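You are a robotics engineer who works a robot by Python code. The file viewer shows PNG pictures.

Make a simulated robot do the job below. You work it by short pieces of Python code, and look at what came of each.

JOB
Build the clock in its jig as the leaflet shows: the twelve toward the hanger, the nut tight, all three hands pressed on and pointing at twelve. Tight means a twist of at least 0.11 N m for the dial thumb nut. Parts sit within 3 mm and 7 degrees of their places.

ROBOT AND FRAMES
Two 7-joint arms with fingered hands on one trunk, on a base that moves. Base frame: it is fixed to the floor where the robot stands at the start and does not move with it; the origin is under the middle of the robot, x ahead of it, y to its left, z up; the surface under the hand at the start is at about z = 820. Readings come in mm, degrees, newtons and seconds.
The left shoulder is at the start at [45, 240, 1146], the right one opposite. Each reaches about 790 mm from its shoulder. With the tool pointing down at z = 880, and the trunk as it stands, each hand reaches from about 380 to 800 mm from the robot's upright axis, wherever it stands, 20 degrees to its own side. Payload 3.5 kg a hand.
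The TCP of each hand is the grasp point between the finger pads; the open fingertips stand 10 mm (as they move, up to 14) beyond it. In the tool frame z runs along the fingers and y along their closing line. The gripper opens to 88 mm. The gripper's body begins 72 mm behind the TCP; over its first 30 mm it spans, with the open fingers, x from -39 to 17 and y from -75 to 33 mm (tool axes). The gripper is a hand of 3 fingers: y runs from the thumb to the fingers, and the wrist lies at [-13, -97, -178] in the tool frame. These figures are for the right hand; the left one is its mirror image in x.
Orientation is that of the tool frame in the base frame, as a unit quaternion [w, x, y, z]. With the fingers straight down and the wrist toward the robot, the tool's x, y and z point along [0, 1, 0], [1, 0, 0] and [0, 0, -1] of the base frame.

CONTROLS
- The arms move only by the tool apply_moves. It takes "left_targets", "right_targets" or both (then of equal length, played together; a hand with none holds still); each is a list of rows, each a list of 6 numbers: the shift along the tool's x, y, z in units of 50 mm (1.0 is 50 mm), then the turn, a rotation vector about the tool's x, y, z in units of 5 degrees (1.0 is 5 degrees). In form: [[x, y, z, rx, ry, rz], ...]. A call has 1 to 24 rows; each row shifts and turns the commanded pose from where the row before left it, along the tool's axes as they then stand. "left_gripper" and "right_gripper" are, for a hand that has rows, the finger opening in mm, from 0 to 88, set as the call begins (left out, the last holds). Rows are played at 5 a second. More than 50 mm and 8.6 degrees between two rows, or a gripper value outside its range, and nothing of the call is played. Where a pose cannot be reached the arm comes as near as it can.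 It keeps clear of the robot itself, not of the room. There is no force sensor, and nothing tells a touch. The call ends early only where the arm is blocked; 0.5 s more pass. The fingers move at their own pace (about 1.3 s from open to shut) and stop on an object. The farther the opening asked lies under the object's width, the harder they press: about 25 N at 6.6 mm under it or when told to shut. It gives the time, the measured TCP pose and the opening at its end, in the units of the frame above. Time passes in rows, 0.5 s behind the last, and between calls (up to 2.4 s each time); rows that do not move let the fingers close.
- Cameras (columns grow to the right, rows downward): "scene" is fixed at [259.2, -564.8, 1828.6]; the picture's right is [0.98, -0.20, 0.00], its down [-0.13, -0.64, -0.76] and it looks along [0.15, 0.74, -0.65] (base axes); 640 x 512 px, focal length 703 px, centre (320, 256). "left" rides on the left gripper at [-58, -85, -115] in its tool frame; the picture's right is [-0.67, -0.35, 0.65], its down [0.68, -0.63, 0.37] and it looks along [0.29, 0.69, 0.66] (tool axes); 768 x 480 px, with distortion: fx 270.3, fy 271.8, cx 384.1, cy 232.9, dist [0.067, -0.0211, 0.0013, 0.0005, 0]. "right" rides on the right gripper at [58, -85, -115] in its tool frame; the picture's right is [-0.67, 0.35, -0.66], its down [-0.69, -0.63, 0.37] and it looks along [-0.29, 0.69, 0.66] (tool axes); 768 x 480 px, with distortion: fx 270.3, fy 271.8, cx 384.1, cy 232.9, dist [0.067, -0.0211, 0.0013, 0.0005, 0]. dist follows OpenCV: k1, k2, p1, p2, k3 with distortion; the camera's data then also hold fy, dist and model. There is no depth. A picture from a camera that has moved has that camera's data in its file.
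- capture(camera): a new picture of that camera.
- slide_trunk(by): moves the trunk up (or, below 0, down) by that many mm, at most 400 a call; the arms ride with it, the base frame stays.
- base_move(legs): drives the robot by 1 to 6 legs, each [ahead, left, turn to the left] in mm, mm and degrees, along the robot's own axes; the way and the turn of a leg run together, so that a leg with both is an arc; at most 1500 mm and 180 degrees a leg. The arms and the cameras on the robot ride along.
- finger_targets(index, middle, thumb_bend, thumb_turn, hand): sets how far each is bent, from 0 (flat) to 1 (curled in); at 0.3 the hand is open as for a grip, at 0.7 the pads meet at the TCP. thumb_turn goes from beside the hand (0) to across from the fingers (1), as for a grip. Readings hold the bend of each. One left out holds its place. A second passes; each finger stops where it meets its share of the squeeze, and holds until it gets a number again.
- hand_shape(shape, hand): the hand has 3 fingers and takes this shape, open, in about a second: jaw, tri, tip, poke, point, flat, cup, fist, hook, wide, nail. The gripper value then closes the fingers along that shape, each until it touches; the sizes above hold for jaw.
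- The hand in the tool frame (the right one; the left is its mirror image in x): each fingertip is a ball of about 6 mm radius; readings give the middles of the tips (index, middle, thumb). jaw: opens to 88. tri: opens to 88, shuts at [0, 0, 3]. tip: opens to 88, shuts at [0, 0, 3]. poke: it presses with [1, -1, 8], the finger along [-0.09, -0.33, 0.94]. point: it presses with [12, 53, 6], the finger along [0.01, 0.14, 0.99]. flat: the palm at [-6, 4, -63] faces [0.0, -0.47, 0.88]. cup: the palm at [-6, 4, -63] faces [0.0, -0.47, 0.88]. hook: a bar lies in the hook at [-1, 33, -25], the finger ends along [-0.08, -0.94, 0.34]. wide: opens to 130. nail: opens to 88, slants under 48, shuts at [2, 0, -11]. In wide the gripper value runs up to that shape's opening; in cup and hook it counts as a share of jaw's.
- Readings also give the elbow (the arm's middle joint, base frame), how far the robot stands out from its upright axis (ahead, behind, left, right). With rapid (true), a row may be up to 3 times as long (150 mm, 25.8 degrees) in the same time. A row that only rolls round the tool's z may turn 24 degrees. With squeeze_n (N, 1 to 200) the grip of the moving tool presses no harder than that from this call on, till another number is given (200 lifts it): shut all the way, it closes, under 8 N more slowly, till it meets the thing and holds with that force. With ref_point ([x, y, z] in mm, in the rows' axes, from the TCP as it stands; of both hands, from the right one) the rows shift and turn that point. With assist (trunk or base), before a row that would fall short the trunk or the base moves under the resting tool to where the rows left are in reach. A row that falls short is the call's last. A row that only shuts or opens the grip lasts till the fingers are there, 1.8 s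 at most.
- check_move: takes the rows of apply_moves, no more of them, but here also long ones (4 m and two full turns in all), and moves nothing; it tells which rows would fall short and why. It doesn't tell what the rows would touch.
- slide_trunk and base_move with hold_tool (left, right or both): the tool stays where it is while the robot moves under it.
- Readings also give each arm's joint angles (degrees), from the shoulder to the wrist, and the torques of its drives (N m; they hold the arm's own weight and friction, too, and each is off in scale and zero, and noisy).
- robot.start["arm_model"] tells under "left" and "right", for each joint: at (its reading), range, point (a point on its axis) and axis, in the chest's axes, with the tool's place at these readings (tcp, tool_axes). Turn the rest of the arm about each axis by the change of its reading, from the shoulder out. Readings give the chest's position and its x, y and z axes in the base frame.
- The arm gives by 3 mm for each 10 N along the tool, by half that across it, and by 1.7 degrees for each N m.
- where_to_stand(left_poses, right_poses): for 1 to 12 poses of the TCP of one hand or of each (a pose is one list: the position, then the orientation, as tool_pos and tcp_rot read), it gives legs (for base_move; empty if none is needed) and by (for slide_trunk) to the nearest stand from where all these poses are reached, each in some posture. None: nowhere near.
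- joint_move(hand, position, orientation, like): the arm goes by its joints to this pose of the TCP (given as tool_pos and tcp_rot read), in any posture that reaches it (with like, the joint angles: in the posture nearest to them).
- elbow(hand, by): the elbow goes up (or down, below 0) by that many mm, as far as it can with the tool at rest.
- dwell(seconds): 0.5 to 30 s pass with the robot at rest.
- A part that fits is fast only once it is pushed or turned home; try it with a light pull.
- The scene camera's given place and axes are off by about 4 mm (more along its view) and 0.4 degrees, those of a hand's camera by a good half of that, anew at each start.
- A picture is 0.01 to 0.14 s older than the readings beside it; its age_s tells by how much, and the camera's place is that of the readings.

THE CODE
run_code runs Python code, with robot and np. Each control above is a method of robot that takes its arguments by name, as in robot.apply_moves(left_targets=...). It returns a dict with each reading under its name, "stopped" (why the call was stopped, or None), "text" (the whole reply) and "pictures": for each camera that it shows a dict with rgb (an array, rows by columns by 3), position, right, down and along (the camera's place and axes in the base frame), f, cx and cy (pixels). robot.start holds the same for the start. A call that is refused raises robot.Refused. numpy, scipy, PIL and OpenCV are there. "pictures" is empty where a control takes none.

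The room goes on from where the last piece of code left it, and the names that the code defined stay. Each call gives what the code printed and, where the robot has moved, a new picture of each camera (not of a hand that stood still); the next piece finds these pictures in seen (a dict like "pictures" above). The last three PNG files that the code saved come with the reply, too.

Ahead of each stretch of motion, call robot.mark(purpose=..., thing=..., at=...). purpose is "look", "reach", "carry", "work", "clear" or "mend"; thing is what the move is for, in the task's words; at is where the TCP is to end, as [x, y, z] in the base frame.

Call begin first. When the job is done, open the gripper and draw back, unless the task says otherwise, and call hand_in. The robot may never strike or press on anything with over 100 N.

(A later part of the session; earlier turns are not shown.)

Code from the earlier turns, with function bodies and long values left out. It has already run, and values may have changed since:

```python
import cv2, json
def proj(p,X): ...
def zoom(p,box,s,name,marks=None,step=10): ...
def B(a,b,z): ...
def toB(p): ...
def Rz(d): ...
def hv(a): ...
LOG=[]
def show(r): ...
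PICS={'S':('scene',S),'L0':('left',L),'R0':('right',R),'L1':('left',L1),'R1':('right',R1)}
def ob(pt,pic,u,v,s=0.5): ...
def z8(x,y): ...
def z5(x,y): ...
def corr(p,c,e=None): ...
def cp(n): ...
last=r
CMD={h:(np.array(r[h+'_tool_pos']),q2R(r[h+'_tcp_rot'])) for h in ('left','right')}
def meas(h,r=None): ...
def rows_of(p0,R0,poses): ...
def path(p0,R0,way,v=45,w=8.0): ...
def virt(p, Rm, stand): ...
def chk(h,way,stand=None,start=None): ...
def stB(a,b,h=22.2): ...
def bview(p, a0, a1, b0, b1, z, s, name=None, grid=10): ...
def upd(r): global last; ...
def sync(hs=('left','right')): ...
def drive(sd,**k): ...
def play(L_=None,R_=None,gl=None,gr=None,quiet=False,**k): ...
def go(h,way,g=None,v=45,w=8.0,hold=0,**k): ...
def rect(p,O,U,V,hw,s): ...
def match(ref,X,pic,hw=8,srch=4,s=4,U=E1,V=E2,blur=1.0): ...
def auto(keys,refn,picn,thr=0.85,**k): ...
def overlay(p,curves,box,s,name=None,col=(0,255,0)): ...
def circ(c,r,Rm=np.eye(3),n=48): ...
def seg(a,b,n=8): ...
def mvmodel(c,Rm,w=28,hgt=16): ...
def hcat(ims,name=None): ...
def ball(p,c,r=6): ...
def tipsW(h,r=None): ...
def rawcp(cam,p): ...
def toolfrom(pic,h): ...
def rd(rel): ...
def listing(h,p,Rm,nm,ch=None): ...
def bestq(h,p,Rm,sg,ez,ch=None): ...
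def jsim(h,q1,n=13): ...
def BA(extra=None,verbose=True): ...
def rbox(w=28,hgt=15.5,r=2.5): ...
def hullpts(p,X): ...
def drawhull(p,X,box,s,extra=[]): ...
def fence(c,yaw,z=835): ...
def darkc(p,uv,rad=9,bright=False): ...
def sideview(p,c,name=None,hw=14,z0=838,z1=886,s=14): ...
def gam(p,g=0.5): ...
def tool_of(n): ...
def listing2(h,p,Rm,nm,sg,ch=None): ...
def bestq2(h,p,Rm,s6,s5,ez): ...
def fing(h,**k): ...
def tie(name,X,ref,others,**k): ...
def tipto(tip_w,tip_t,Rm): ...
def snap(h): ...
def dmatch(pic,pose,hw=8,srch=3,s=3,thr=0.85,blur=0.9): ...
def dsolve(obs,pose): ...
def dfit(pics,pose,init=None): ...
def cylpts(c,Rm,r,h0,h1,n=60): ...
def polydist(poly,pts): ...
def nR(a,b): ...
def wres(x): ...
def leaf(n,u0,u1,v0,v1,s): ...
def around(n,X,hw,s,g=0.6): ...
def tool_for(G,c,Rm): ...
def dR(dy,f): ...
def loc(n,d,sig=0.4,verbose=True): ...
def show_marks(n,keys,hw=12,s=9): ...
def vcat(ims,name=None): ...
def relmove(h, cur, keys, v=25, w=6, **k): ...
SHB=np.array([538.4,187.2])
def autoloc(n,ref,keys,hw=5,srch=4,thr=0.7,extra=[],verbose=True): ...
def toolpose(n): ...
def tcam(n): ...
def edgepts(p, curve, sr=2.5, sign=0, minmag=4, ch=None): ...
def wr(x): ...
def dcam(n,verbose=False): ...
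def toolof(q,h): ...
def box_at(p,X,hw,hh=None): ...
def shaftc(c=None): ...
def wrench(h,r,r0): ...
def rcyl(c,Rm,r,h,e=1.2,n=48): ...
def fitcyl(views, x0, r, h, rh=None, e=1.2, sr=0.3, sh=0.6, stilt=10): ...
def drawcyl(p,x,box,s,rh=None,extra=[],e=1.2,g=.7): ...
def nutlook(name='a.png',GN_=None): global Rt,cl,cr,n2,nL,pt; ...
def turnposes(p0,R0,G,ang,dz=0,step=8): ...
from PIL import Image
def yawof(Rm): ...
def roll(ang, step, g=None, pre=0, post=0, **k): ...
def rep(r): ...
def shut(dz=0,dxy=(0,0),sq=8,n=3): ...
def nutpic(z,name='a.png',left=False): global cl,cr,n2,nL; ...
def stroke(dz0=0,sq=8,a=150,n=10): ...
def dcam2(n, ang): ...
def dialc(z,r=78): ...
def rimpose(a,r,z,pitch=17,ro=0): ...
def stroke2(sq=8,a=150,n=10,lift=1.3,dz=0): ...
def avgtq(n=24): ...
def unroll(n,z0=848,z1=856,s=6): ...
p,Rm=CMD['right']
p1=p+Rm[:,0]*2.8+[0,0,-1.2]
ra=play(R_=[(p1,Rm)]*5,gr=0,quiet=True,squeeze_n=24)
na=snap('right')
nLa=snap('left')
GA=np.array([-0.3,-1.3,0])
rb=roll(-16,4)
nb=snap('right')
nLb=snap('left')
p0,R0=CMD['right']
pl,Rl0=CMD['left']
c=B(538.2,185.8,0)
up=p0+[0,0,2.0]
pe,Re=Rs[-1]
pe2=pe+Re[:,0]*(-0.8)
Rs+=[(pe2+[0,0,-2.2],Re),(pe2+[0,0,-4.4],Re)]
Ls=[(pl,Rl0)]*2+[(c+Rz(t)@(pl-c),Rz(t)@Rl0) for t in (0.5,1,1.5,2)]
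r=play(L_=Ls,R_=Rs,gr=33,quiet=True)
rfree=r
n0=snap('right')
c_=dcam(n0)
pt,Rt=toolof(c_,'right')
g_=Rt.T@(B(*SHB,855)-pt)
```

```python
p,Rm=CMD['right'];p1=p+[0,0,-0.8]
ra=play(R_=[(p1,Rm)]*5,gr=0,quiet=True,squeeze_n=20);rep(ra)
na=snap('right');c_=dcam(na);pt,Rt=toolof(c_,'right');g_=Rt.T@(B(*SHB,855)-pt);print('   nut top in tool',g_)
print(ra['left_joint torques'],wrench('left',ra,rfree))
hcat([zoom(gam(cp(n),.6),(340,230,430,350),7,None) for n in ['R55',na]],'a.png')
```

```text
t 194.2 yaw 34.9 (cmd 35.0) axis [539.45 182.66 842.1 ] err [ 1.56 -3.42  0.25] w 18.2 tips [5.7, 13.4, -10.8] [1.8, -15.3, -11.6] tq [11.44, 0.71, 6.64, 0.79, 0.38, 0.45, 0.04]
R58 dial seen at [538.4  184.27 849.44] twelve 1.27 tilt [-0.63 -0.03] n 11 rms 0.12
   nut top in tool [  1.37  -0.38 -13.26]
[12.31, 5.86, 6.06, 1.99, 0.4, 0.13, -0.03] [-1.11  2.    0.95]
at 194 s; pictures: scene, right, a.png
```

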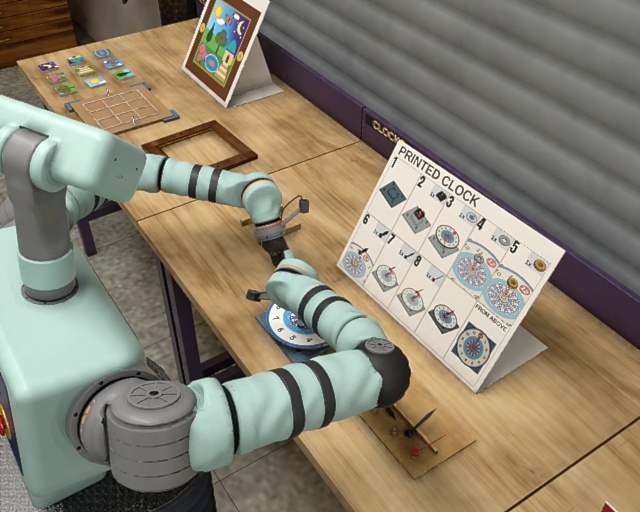

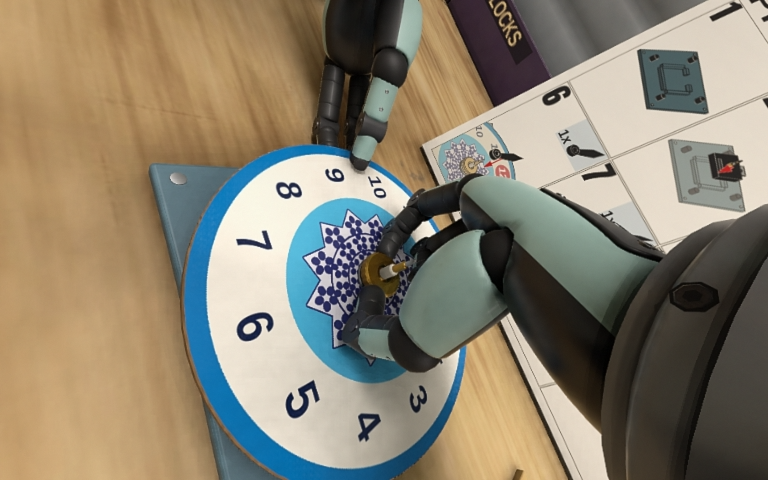

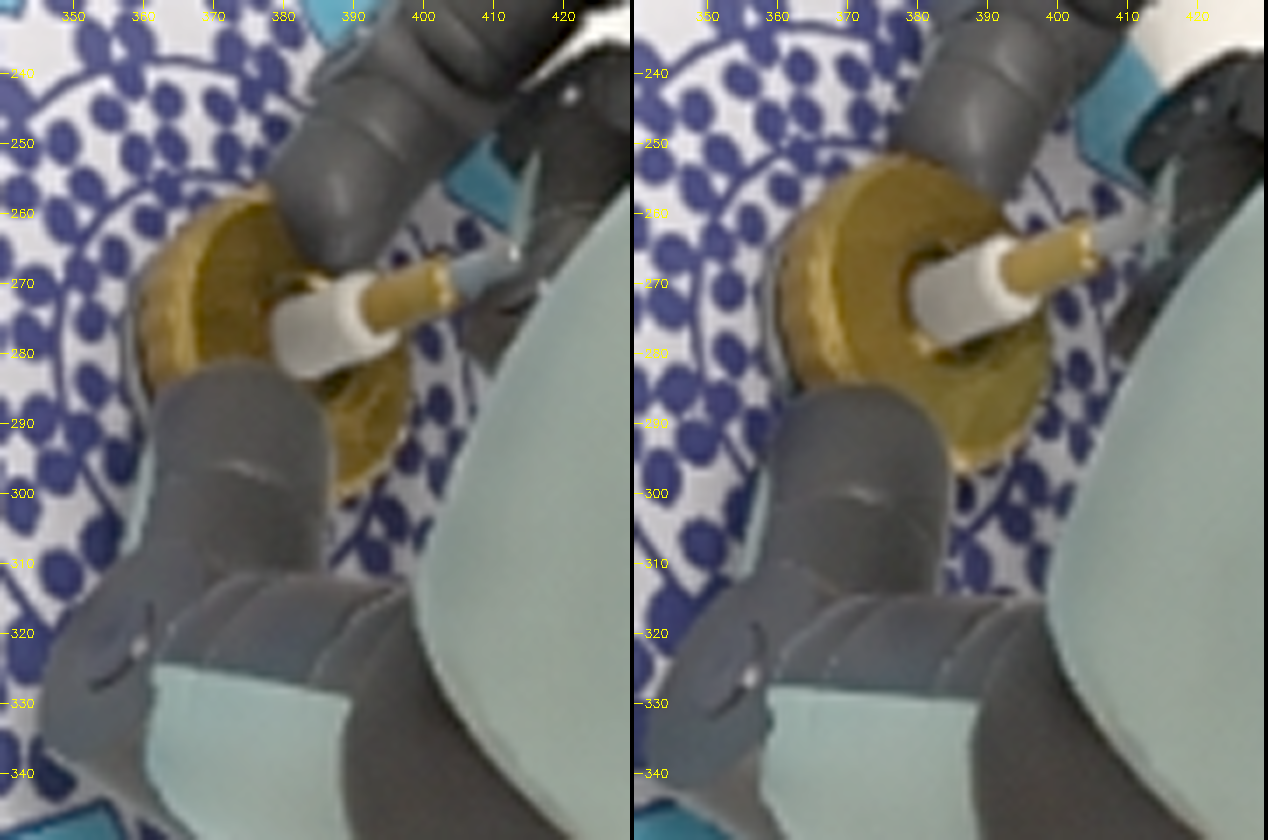

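```python
GA=np.array([1.3,-0.4,0])
rb=roll(-10,5);nb=snap('right');c_=dcam(nb);pt,Rt=toolof(c_,'right');print('   nut top in tool',Rt.T@(B(*SHB,855)-pt))
print('left F',wrench('left',rb,ra),wrench('left',rb,rfree),rb['left_joint torques'],ra['left_joint torques'])
hcat([zoom(gam(cp(n),.6),(340,230,430,350),7,None) for n in [na,nb]],'a.png')
```

```text
t 195.3 yaw 25.1 (cmd 25.0) axis [538.04 184.69 843.31] err [ 0.32 -3.22  1.45] w 17.7 tips [5.7, 13.4, -10.8] [-0.7, -14.8, -13.0] tq [11.76, 1.37, 6.81, 0.77, 0.22, 0.33, 0.13]
R59 dial seen at [538.98 185.37 848.07] twelve 1.21 tilt [-0.66  0.02] n 10 rms 0.09
   nut top in tool [  0.76  -0.25 -13.08]
left F [ 0.79 -1.03 -0.96] [-0.32  0.98 -0.02] [11.76, 6.63, 6.2, 1.98, 0.49, 0.22, -0.09] [12.31, 5.86, 6.06, 1.99, 0.4, 0.13, -0.03]
at 195 s; pictures: scene, right, a.png
```

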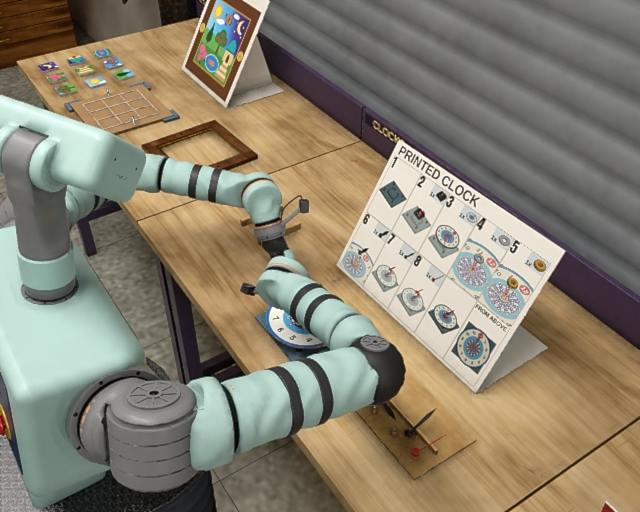

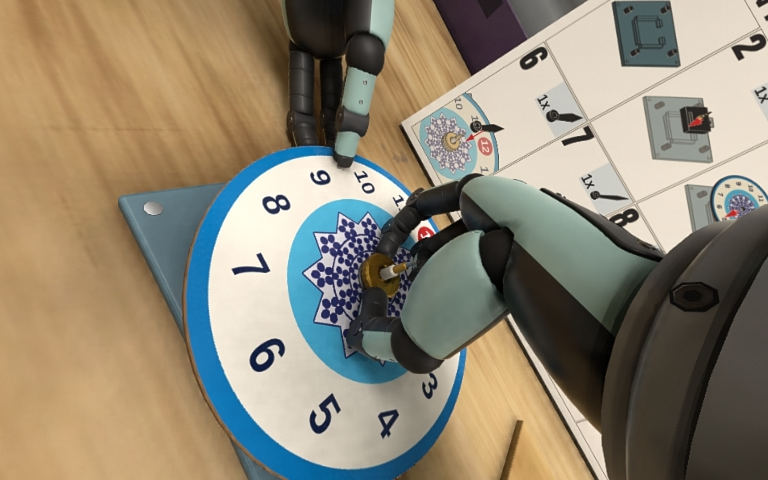

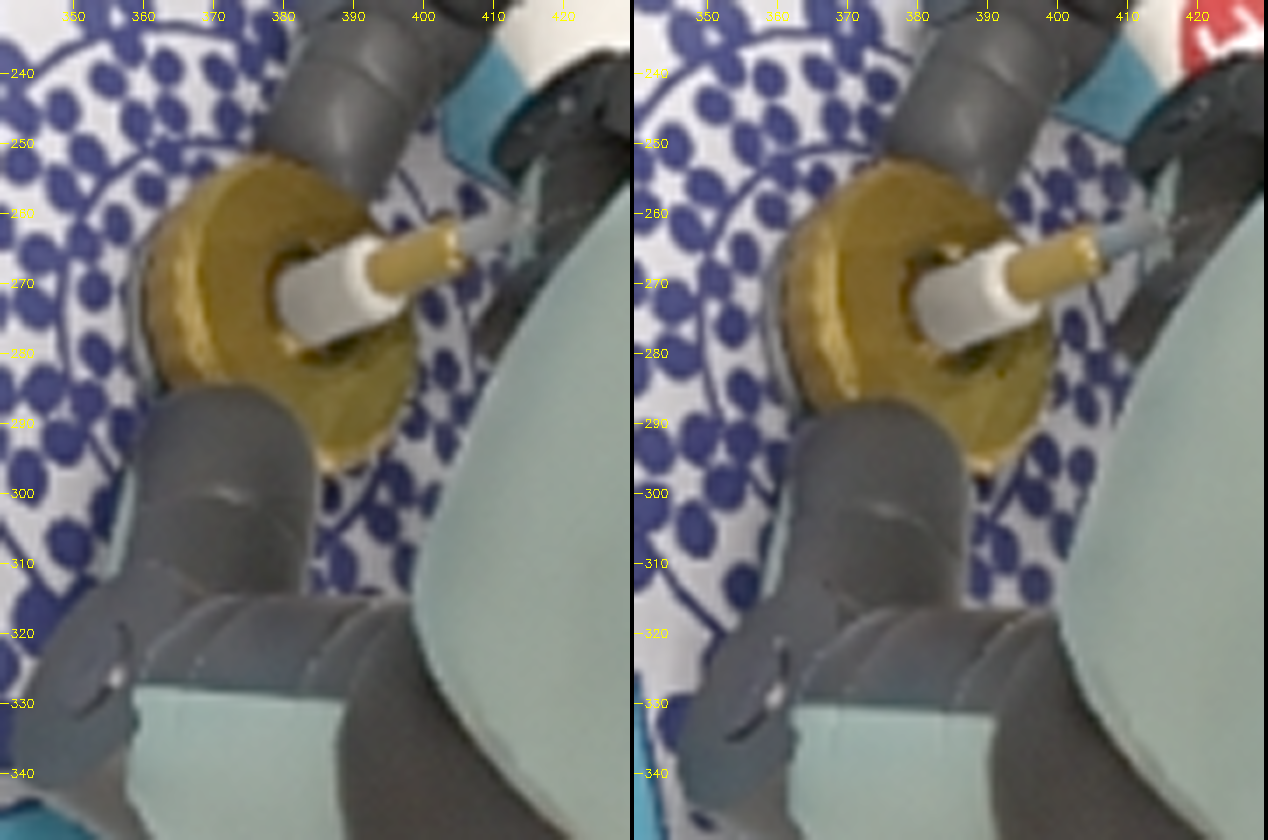

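```python
rc=roll(-12,6);nc=snap('right');c_=dcam(nc);pt,Rt=toolof(c_,'right');print('   nut top in tool',Rt.T@(B(*SHB,855)-pt))
print('left F',wrench('left',rc,ra),wrench('left',rc,rfree),rc['left_joint torques'],rc['right_bend'])
hcat([zoom(gam(cp(n),.6),(340,230,430,350),7,None) for n in [nb,nc]],'a.png')
```

```text
t 196.2 yaw 13.0 (cmd 13.0) axis [538.34 183.96 841.8 ] err [ 0.62 -3.94 -0.05] w 17.1 tips [8.5, 14.2, -10.9] [0.9, -14.3, -11.9] tq [12.17, 0.53, 7.84, 0.05, -0.1, 0.25, 0.21]
R60 dial seen at [538.96 185.44 849.22] twelve 0.81 tilt [-0.45 -0.01] n 12 rms 0.13
   nut top in tool [  1.97  -0.49 -13.23]
left F [ 1.08 -0.11 -1.  ] [-0.03  1.9  -0.06] [12.26, 5.63, 6.18, 1.99, 0.62, 0.28, -0.09] [0.72, 1.0, 0.5, 1.0]
at 196 s; pictures: scene, right, a.png
```

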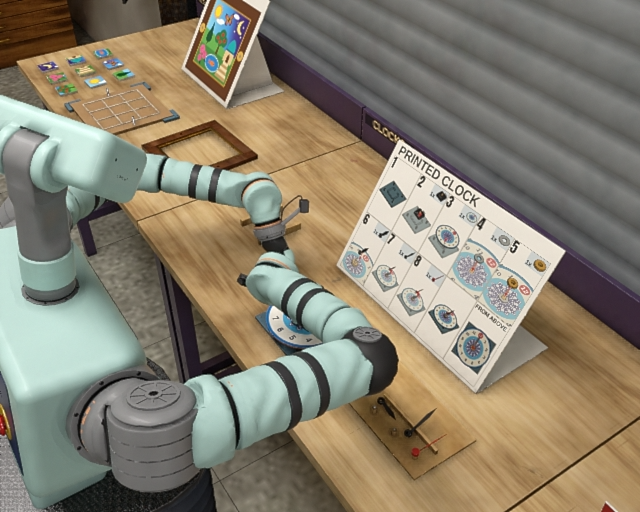

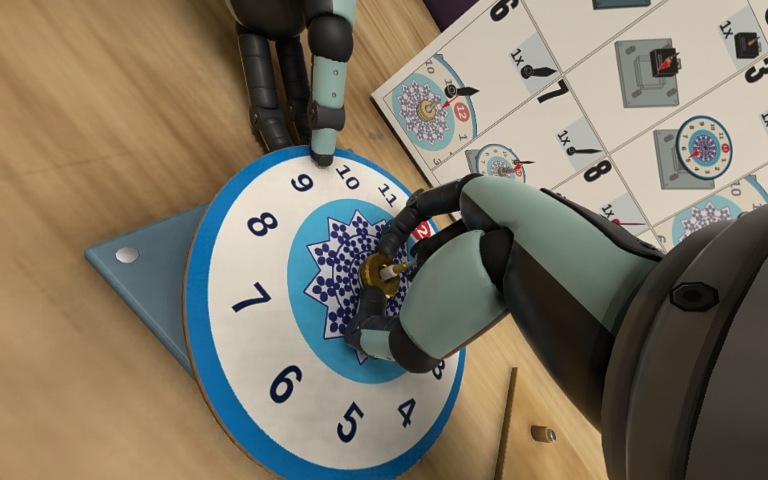

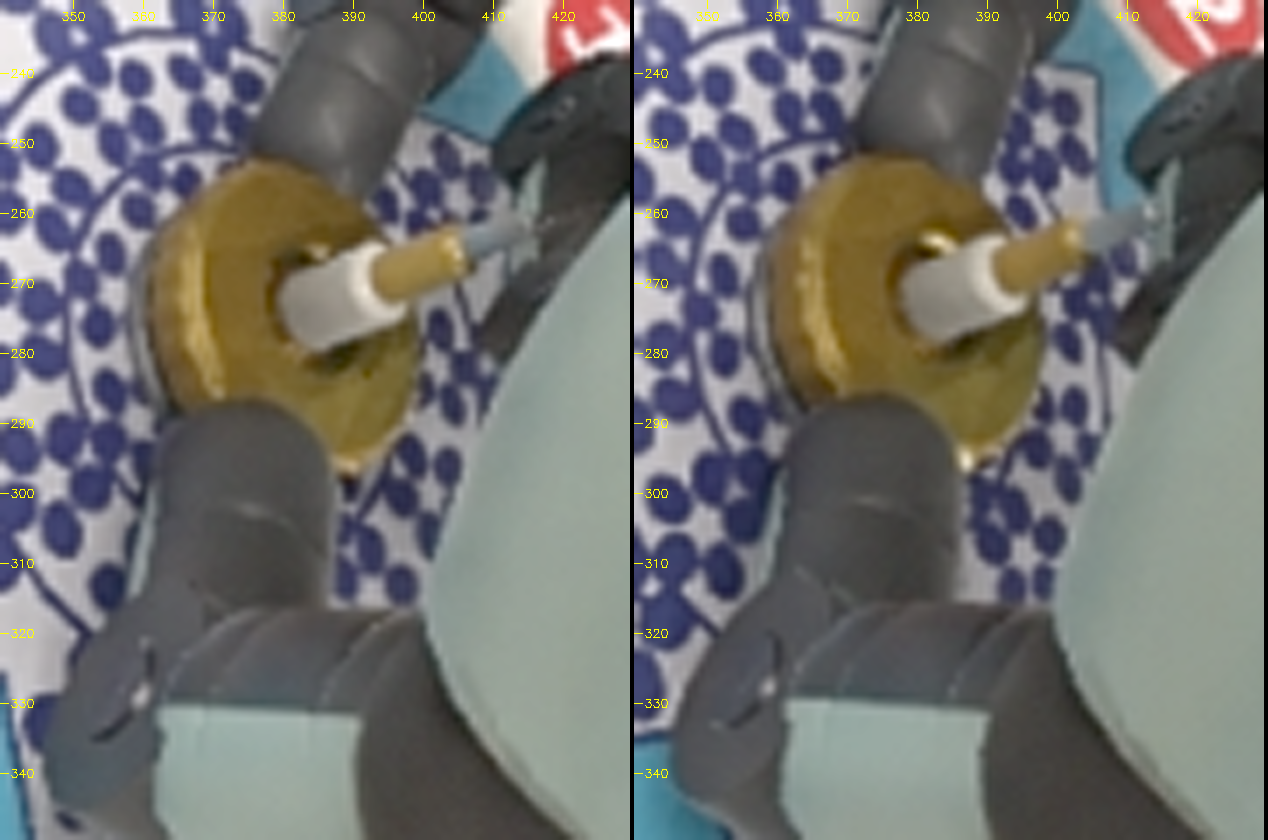

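```python
rd_=roll(-12,6);nd=snap('right');c_=dcam(nd);pt,Rt=toolof(c_,'right');print('   nut top in tool',Rt.T@(B(*SHB,855)-pt))
print('left F',wrench('left',rd_,ra),wrench('left',rd_,rfree),rd_['left_joint torques'],rd_['right_bend'])
hcat([zoom(gam(cp(n),.6),(340,230,430,350),7,None) for n in [nc,nd]],'a.png')
```

```text
t 197.4 yaw 1.0 (cmd 1.0) axis [536.34 187.27 843.81] err [-1.38 -0.64  1.95] w 16.0 tips [3.7, 14.2, -9.4] [1.8, -15.3, -12.1] tq [10.43, 4.2, 4.73, -1.47, 0.32, -0.8, -0.02]
R61 dial seen at [538.78 184.55 848.61] twelve 1.01 tilt [-0.25 -0.19] n 11 rms 0.20
   nut top in tool [ -2.07   0.51 -12.39]
left F [-0.05 -1.84 -1.07] [-1.15  0.17 -0.13] [12.16, 7.39, 6.21, 1.9, 0.31, 0.11, -0.02] [0.72, 1.0, 0.5, 1.0]
at 197 s; pictures: scene, right, a.png
```

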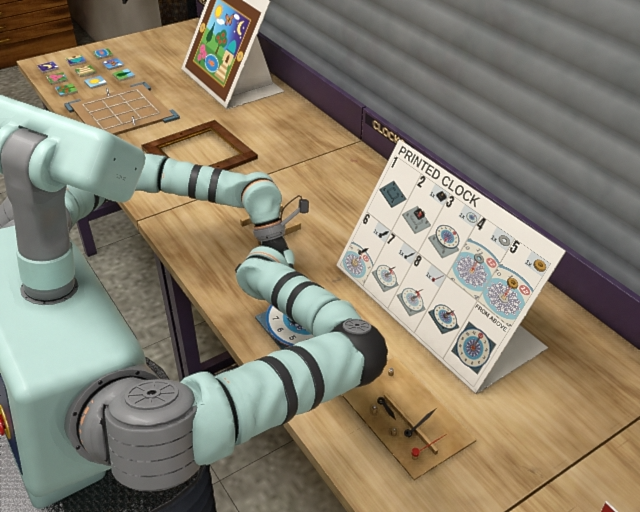

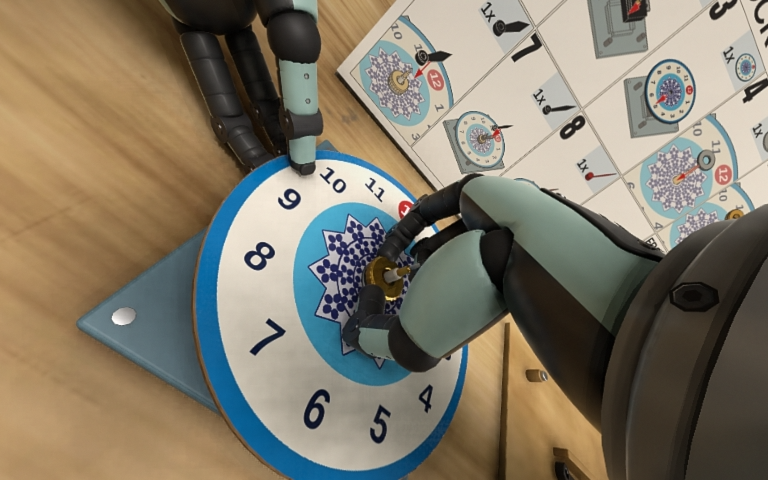

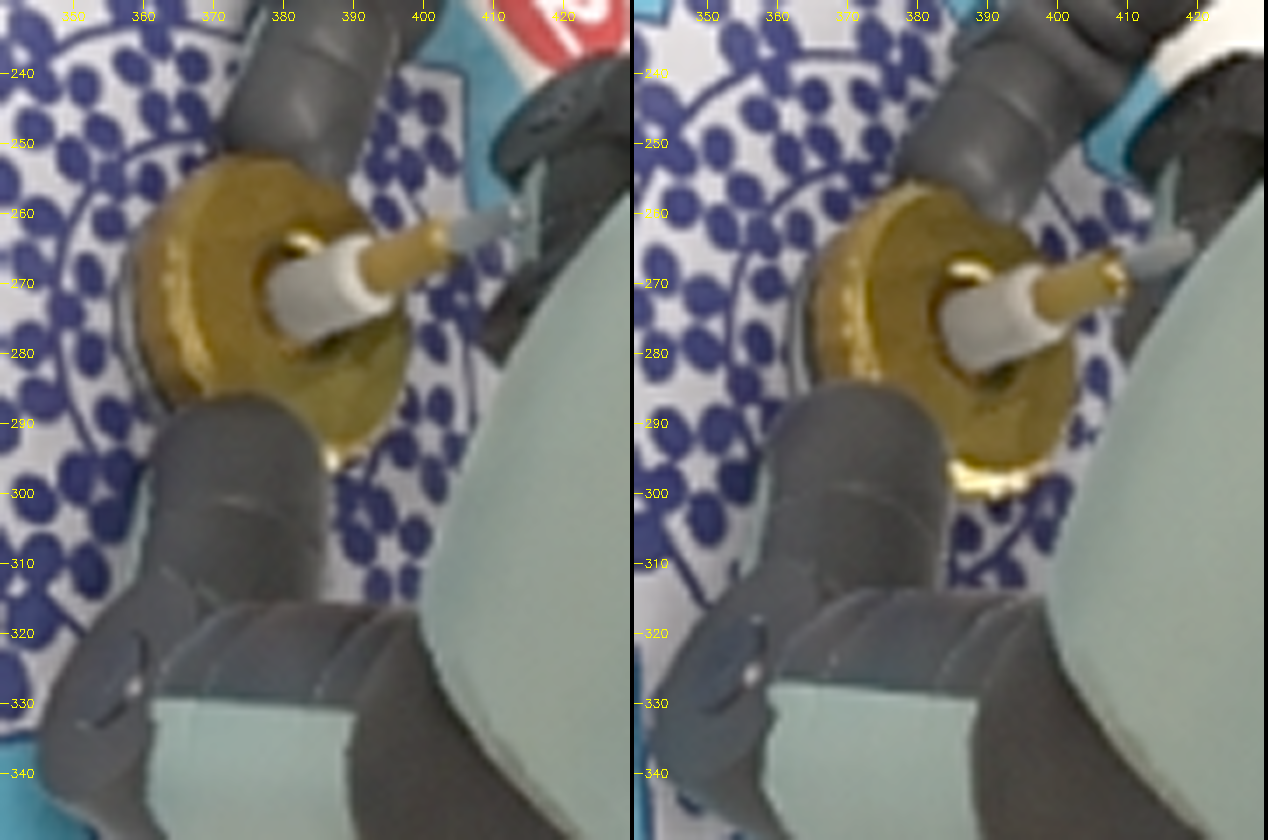

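```python
from scipy.ndimage import gaussian_filter1d
import io,contextlib
DCAMS={}
def dc(n):
    if n not in DCAMS:
        with contextlib.redirect_stdout(io.StringIO()): DCAMS[n]=dcam(n)
    return DCAMS[n]
def collar(n):
    # refine the lateral place of the shaft from the white collar
    c_=dc(n);im=sideview(c_,B(*SHB,855),None,8,855,860,16).astype(float)
    w=(im[...,2]-0.55*im[...,0]).mean(0);w=np.clip(w-0.5*w.max(),0,None);u=(np.arange(len(w))+.5)/16-8
    return (w*u).sum()/w.sum()
def strip(n,z0=849.8,z1=853,span=42,R_=11.3,dz=0):
    c_=dc(n);d=toB(c_['position'])[:2]-SHB;a0=np.degrees(np.arctan2(d[1],d[0]))%360
    dd=B(*SHB,0)-c_['position'];dd[2]=0;dd/=np.linalg.norm(dd);U=np.array([dd[1],-dd[0],0]);off=collar(n)*U
    an=np.arange(np.round(a0)-span,np.round(a0)+span,.25);zs=np.arange(z1,z0,-1/20)+dz
    X=np.array([[B(SHB[0]+R_*np.cos(t),SHB[1]+R_*np.sin(t),0)+off for t in np.radians(an)]]*len(zs));X[:,:,2]=zs[:,None]
    uv=proj(c_,X.reshape(-1,3)).reshape(len(zs),len(an),2).astype(np.float32)
    im=cv2.remap(c_['rgb'].astype(np.float32),uv[...,0],uv[...,1],cv2.INTER_CUBIC)
    return an,im
rows_=[]
for n in ['R39','R40','R41','R42','R43','R48','R50','R51','R52','R53','R54','R55','R57','R58','R59','R60','R61']:
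    an,im=strip(n,847.5,857.5,50);L_=np.log(im[...,:2].sum(2)+8);hp=L_-gaussian_filter1d(L_,32,axis=1);hp=gaussian_filter1d(hp,8,axis=0)
    g=np.clip(128+hp*900,0,255).astype(np.uint8);g=cv2.resize(np.dstack([g]*3),None,fx=1,fy=.6);col=cv2.resize(np.clip(255*(im/255).clip(0,1)**.6,0,255).astype(np.uint8),None,fx=1,fy=.6)
    can=np.zeros((g.shape[0],1400,3),np.uint8);i0=int((an[0]-70)*4);can[:,i0:i0+g.shape[1]]=g;can[:,700+i0:700+i0+g.shape[1]]=col[:,:max(0,700-i0)]
    for t in range(75,240,15): cv2.line(can,((t-70)*4,0),((t-70)*4,10),(255,0,0),1)
    cv2.putText(can,n,(2,40),0,.6,(0,255,0),2);rows_.append(can)
vcat(rows_[:8],'a.png');vcat(rows_[7:],'b.png')
```

```text
at 197 s; pictures: a.png, b.png
```

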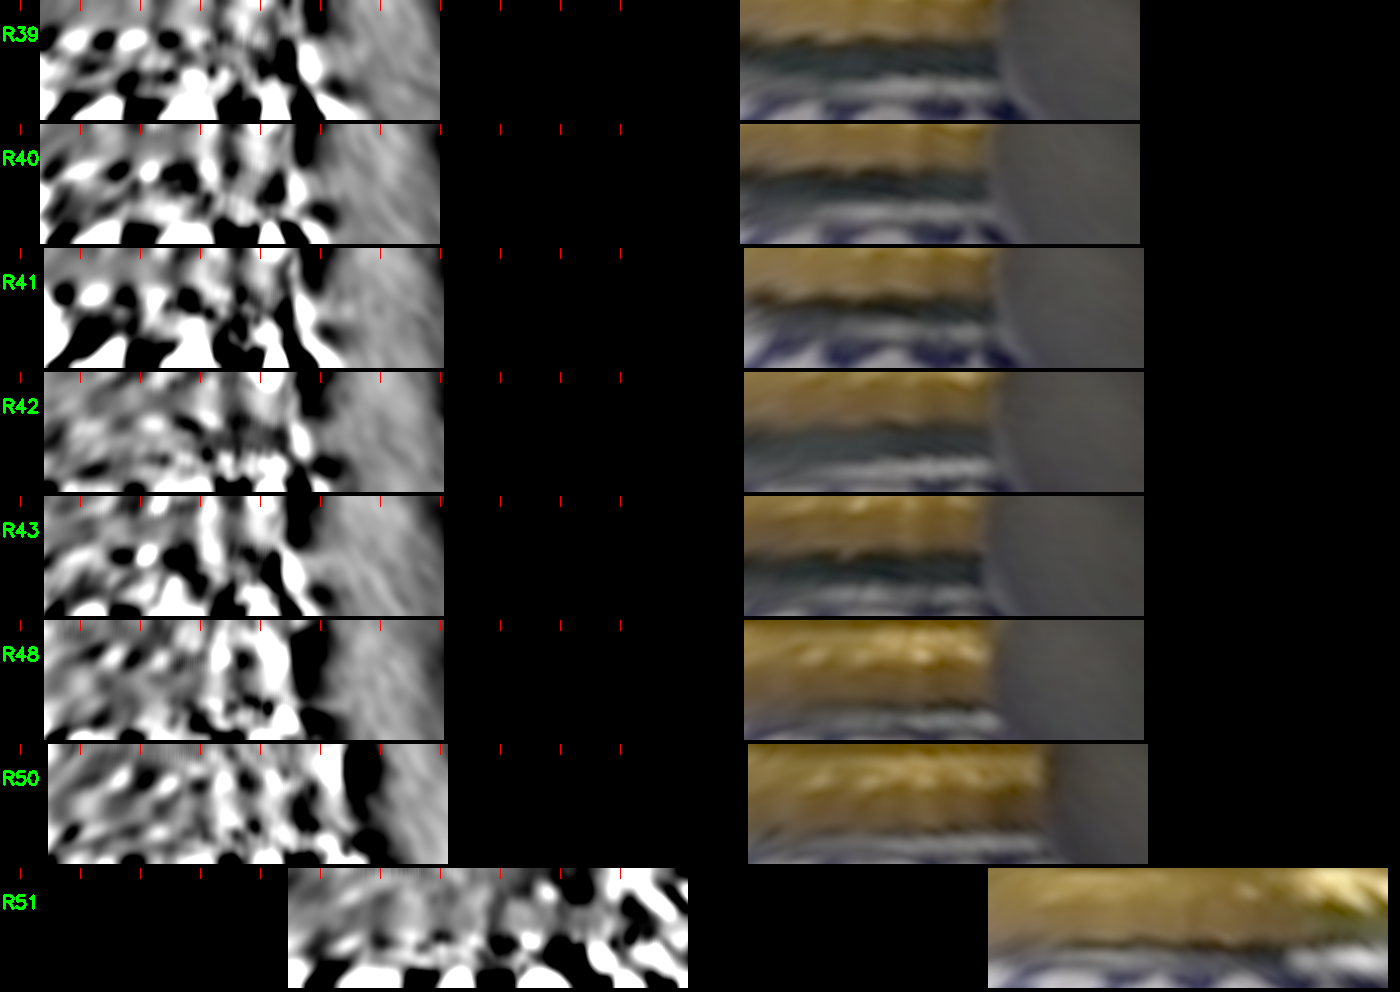

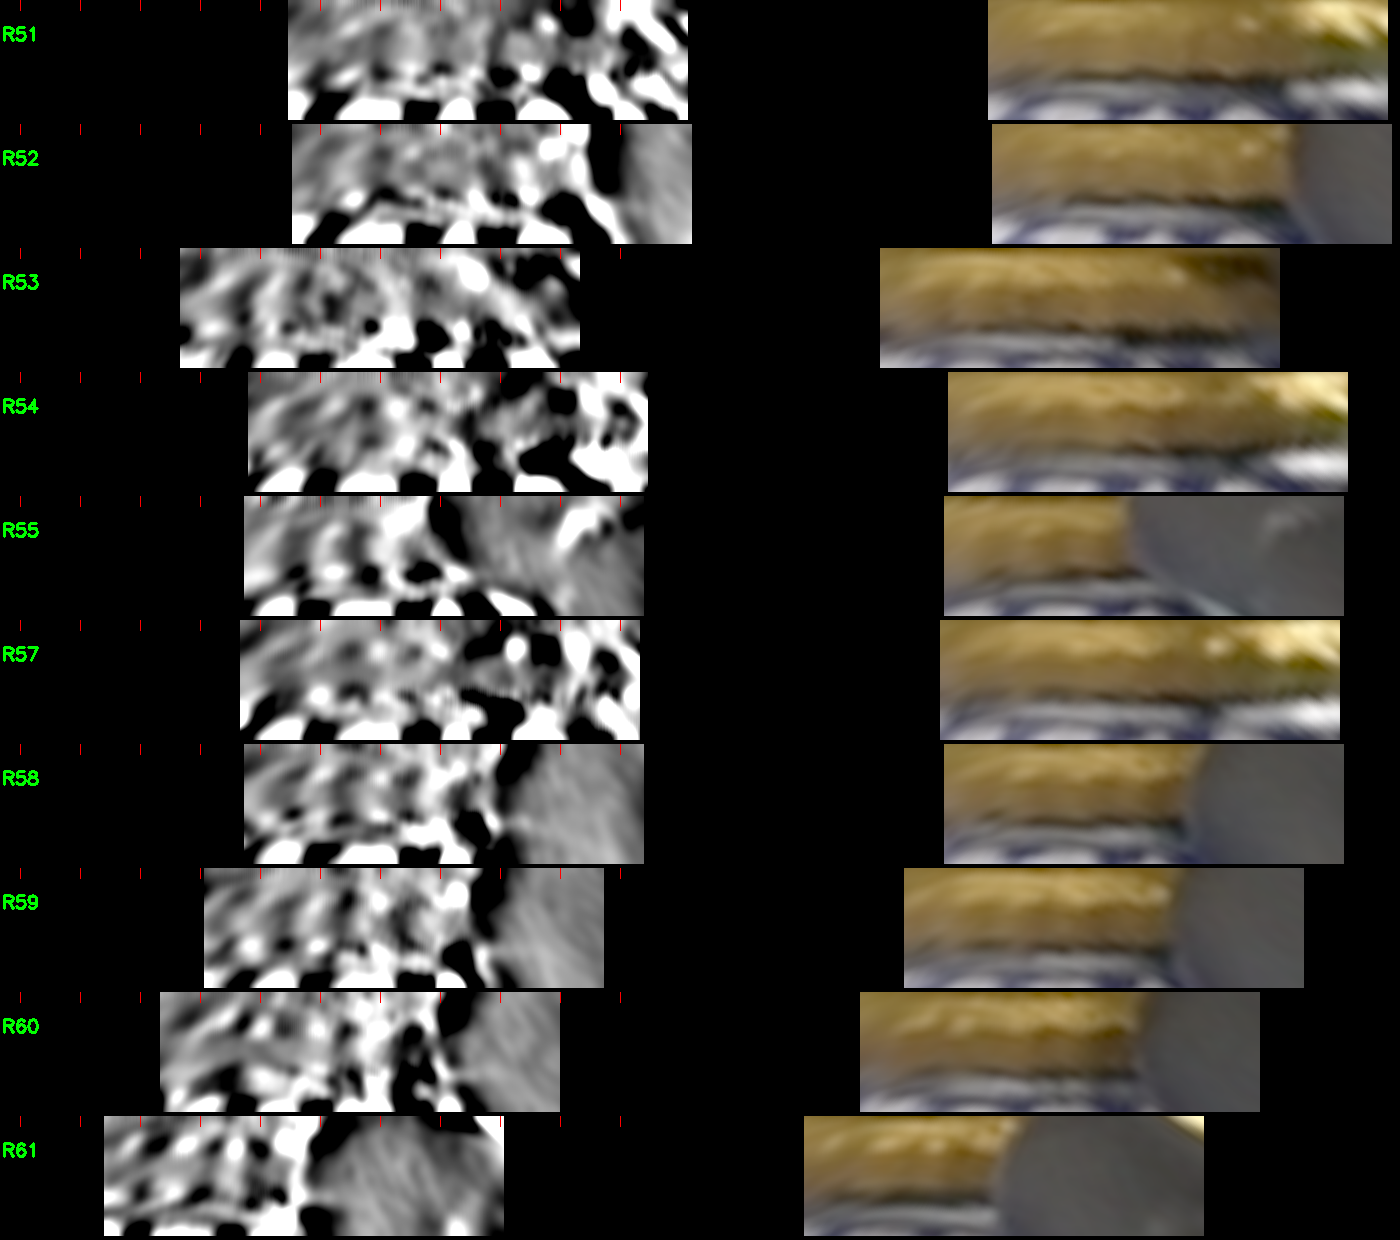

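```python
for r in LOG:
    if r['right_shape'] in('tri','tip','jaw') and r['t']>55:
        p,Rm=meas('right',r);print(r['t'],r['right_shape'],toB(p),'yaw %.0f'%yawof(Rm),r['right_gripper_width'],r['right_bend'],r['right_fingertips'],r['right_joint torques'])
print([ (k,PICS[k][1].get('t')) for k in PICS if k[0]=='R'][15:35])
Image.fromarray(zoom(gam(cp('R57'),.5),(320,170,480,400),6,None)).save('a.png')
```

```text
55.6 jaw [550.78 -38.78 895.3 ] yaw 90 87.7 [0.3, 0.3, 0.3, 0.97] [[5.4, 49.0, 2.7], [-9.1, 49.7, 2.7], [0.2, -49.9, 0.5]] [12.33, 4.78, 7.34, 1.02, 0.33, 0.13, 0.06]
56.9 jaw [551.15 -38.93 895.1 ] yaw 90 87.7 [0.3, 0.3, 0.3, 0.97] [[5.4, 49.0, 2.7], [-9.1, 49.7, 2.7], [0.2, -49.9, 0.5]] [11.61, 5.91, 7.29, 1.46, 0.37, 0.13, 0.08]
58.9 jaw [551.17 -38.62 895.2 ] yaw 90 87.7 [0.3, 0.3, 0.3, 0.97] [[5.4, 49.0, 2.7], [-9.1, 49.7, 2.7], [0.2, -49.9, 0.5]] [11.98, 5.27, 7.29, 1.58, 0.37, 0.14, 0.03]
81.8 tri [519.1  -6.3 867.9] yaw 105 80.0 [0.31, 0.36, 0.33, 0.97] [[6.4, 48.8, 3.6], [-7.3, 43.4, 4.0], [1.8, -48.9, 2.1]] [11.98, 4.52, 7.07, 1.8, 0.41, 0.17, 0.05]
83.4 tri [516.46  -5.88 852.  ] yaw 105 39.1 [0.53, 0.53, 0.52, 1.0] [[7.2, 25.5, 3.0], [-6.7, 23.6, 2.8], [-0.1, -26.8, 3.4]] [11.83, 4.91, 6.96, 1.81, 0.42, 0.07, 0.03]
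84.8 tri [516.28  -6.34 836.6 ] yaw 105 37.6 [0.53, 0.52, 0.53, 1.0] [[7.2, 25.5, 3.0], [-7.3, 24.6, 3.0], [0.3, -25.3, 2.7]] [11.18, 4.24, 6.44, 1.65, 0.08, -0.2, 0.01]
86.0 tri [516.41  -6.29 836.7 ] yaw 105 16.7 [0.63, 0.64, 0.62, 1.0] [[7.6, 14.2, 4.1], [-6.2, 12.8, 3.6], [0.0, -13.5, 1.8]] [10.27, 4.12, 5.87, 1.82, 0.15, -0.09, 0.08]
87.0 tri [516.79  -7.2  862.2 ] yaw 105 11.2 [0.66, 0.67, 0.66, 1.0] [[8.4, 11.2, 3.0], [-8.8, 11.1, 2.1], [-1.3, -9.8, 2.1]] [11.91, 3.85, 6.98, 1.65, 0.46, 0.14, 0.07]
88.3 tri [516.46  -5.88 842.4 ] yaw 105 11.9 [0.66, 0.66, 0.65, 1.0] [[7.0, 11.3, 3.0], [-6.4, 10.6, 1.6], [-0.7, -10.7, 2.0]] [12.31, 4.27, 7.12, 2.07, 0.43, 0.13, 0.07]
90.9 tri [515.64  -6.3  854.8 ] yaw 105 37.9 [0.52, 0.52, 0.53, 1.0] [[9.1, 26.7, 3.5], [-6.4, 26.2, 2.8], [-0.3, -26.5, 3.2]] [12.1, 4.73, 7.12, 1.95, 0.45, 0.13, 0.1]
[('R15', None), ('R16', None), ('R17', None), ('R18', None), ('R19', None), ('R20', None), ('R21', None), ('R22', None), ('R23', None), ('R24', None), ('R25', None), ('R26', None), ('R27', None), ('R28', None), ('R29', None), ('R30', None), ('R31', None), ('R32', None), ('R33', None), ('R34', None)]
at 197 s; pictures: a.png
```

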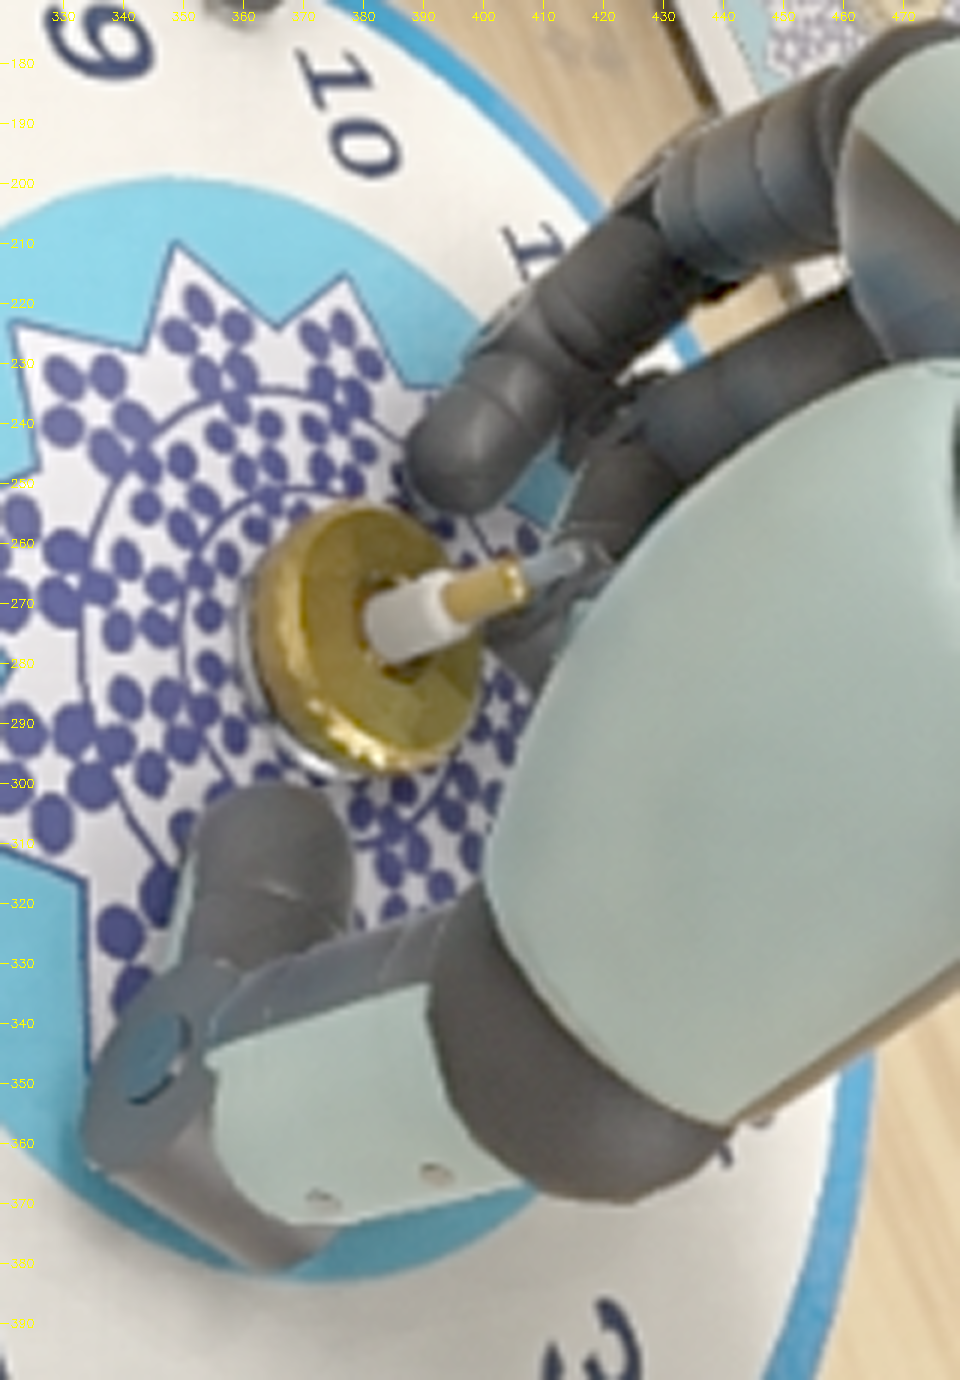

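```python
p0,R0=CMD['right'];AX=np.array([538.3,185.9])
GT=np.array([0.5,1.0,0])
def at_axis(yaw,z,G,ax=None):
    ax=AX if ax is None else ax;Rm=rd(yaw);return (B(ax[0],ax[1],z)-Rm@G,Rm)
robot.mark(purpose='mend',thing='dial thumb nut',at=[float(v) for v in at_axis(80,859,GT)[0]])
r=go('right',[(p0+[0,0,4],R0),(*at_axis(40,894,GT),12)],g=33,quiet=True)
r=robot.hand_shape(shape='tri',hand='right');upd(r)
r=go('right',[(*at_axis(56,890,GT),12),(*at_axis(80,868,GT),8)],g=37)
n0=snap('right');c_=dcam(n0);pt,Rt=toolof(c_,'right');g_=Rt.T@(B(*SHB,855)-pt);print('   nut top in tool',g_)
```

```text
t 201.7 chest [26.4, 128.4, 1144.5]
right [428.4 372.9 867.6] B [537.54 183.39 867.6 ] err [-0.46 -1.74 -0.4 ] rot err [-0.04  0.34 -0.03] w 36.0 
   q [83.5, 31.3, -78.0, 87.3, 99.9, -51.7, 4.2] el [459.0, -5.9, 1097.3] tips [[7.2, 24.6, 3.1], [-7.5, 23.4, 3.7], [0.3, -23.4, 3.2]]
R62 dial seen at [537.77 184.91 848.75] twelve 1.22 tilt [ 0.31 -0.21] n 15 rms 0.16
   nut top in tool [ 0.65  2.4  11.74]
at 202 s; pictures: scene, right
```

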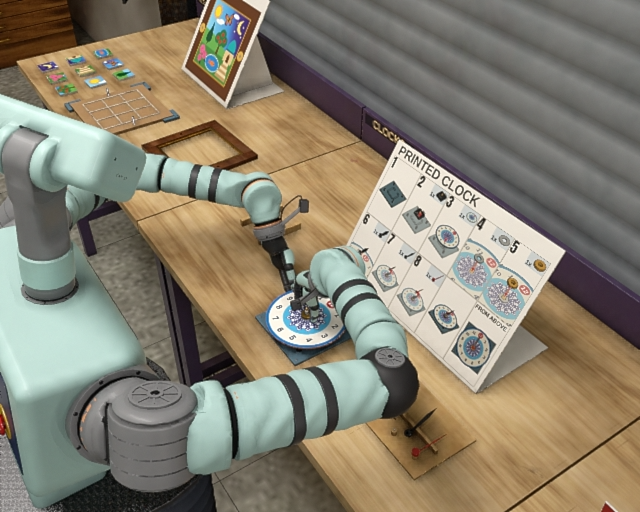

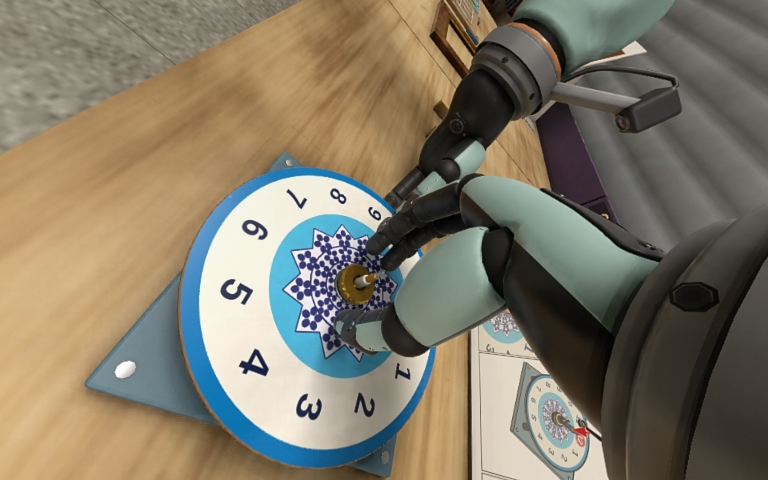

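```python
r0=last
r=go('right',[(*at_axis(80,857,GT),4)],quiet=True);rep(r)
n0=snap('right');c_=dcam(n0);pt,Rt=toolof(c_,'right');g_=Rt.T@(B(*SHB,855)-pt);print('   nut top in tool',g_,wrench('right',r,r0))
rfree=r
ra=play(R_=[CMD['right']]*3,gr=0,quiet=True,squeeze_n=16);rep(ra);print(ra['right_fingertips'],wrench('right',ra,r0))
na=snap('right');c_=dcam(na);pt,Rt=toolof(c_,'right');g_=Rt.T@(B(*SHB,855)-pt);print('   nut top in tool',g_)
hcat([zoom(gam(cp(n),.6),(325,225,425,345),7,None) for n in [n0,na]],'a.png')
```

```text
t 202.5 yaw 80.0 (cmd 80.0) axis [536.3  185.34 858.91] err [-0.97  0.68  1.9 ] w 37.2 tips [7.2, 24.6, 3.1] [0.6, -24.8, 1.8] tq [12.44, 2.3, 6.98, -0.34, 0.05, -0.07, 0.04]
R63 dial seen at [538.13 185.77 848.36] twelve 1.27 tilt [0.32 0.01] n 11 rms 0.08
   nut top in tool [0.97 1.43 2.12] [-0.31 -0.92  3.83]
t 204.4 yaw 80.0 (cmd 80.0) axis [537.43 185.2  857.6 ] err [0.16 0.54 0.6 ] w 14.3 tips [8.5, 14.0, 3.7] [0.1, -14.4, 2.2] tq [11.64, 3.3, 5.47, 0.34, 0.18, -0.57, 0.05]
[[8.5, 14.0, 3.7], [-8.3, 11.0, 3.6], [0.1, -14.4, 2.2]] [1.91 2.23 4.01]
R64 dial seen at [537.15 185.93 848.51] twelve 1.23 tilt [0.35 0.08] n 14 rms 0.14
   nut top in tool [1.53 0.37 2.33]
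at 204 s; pictures: scene, right, a.png
```

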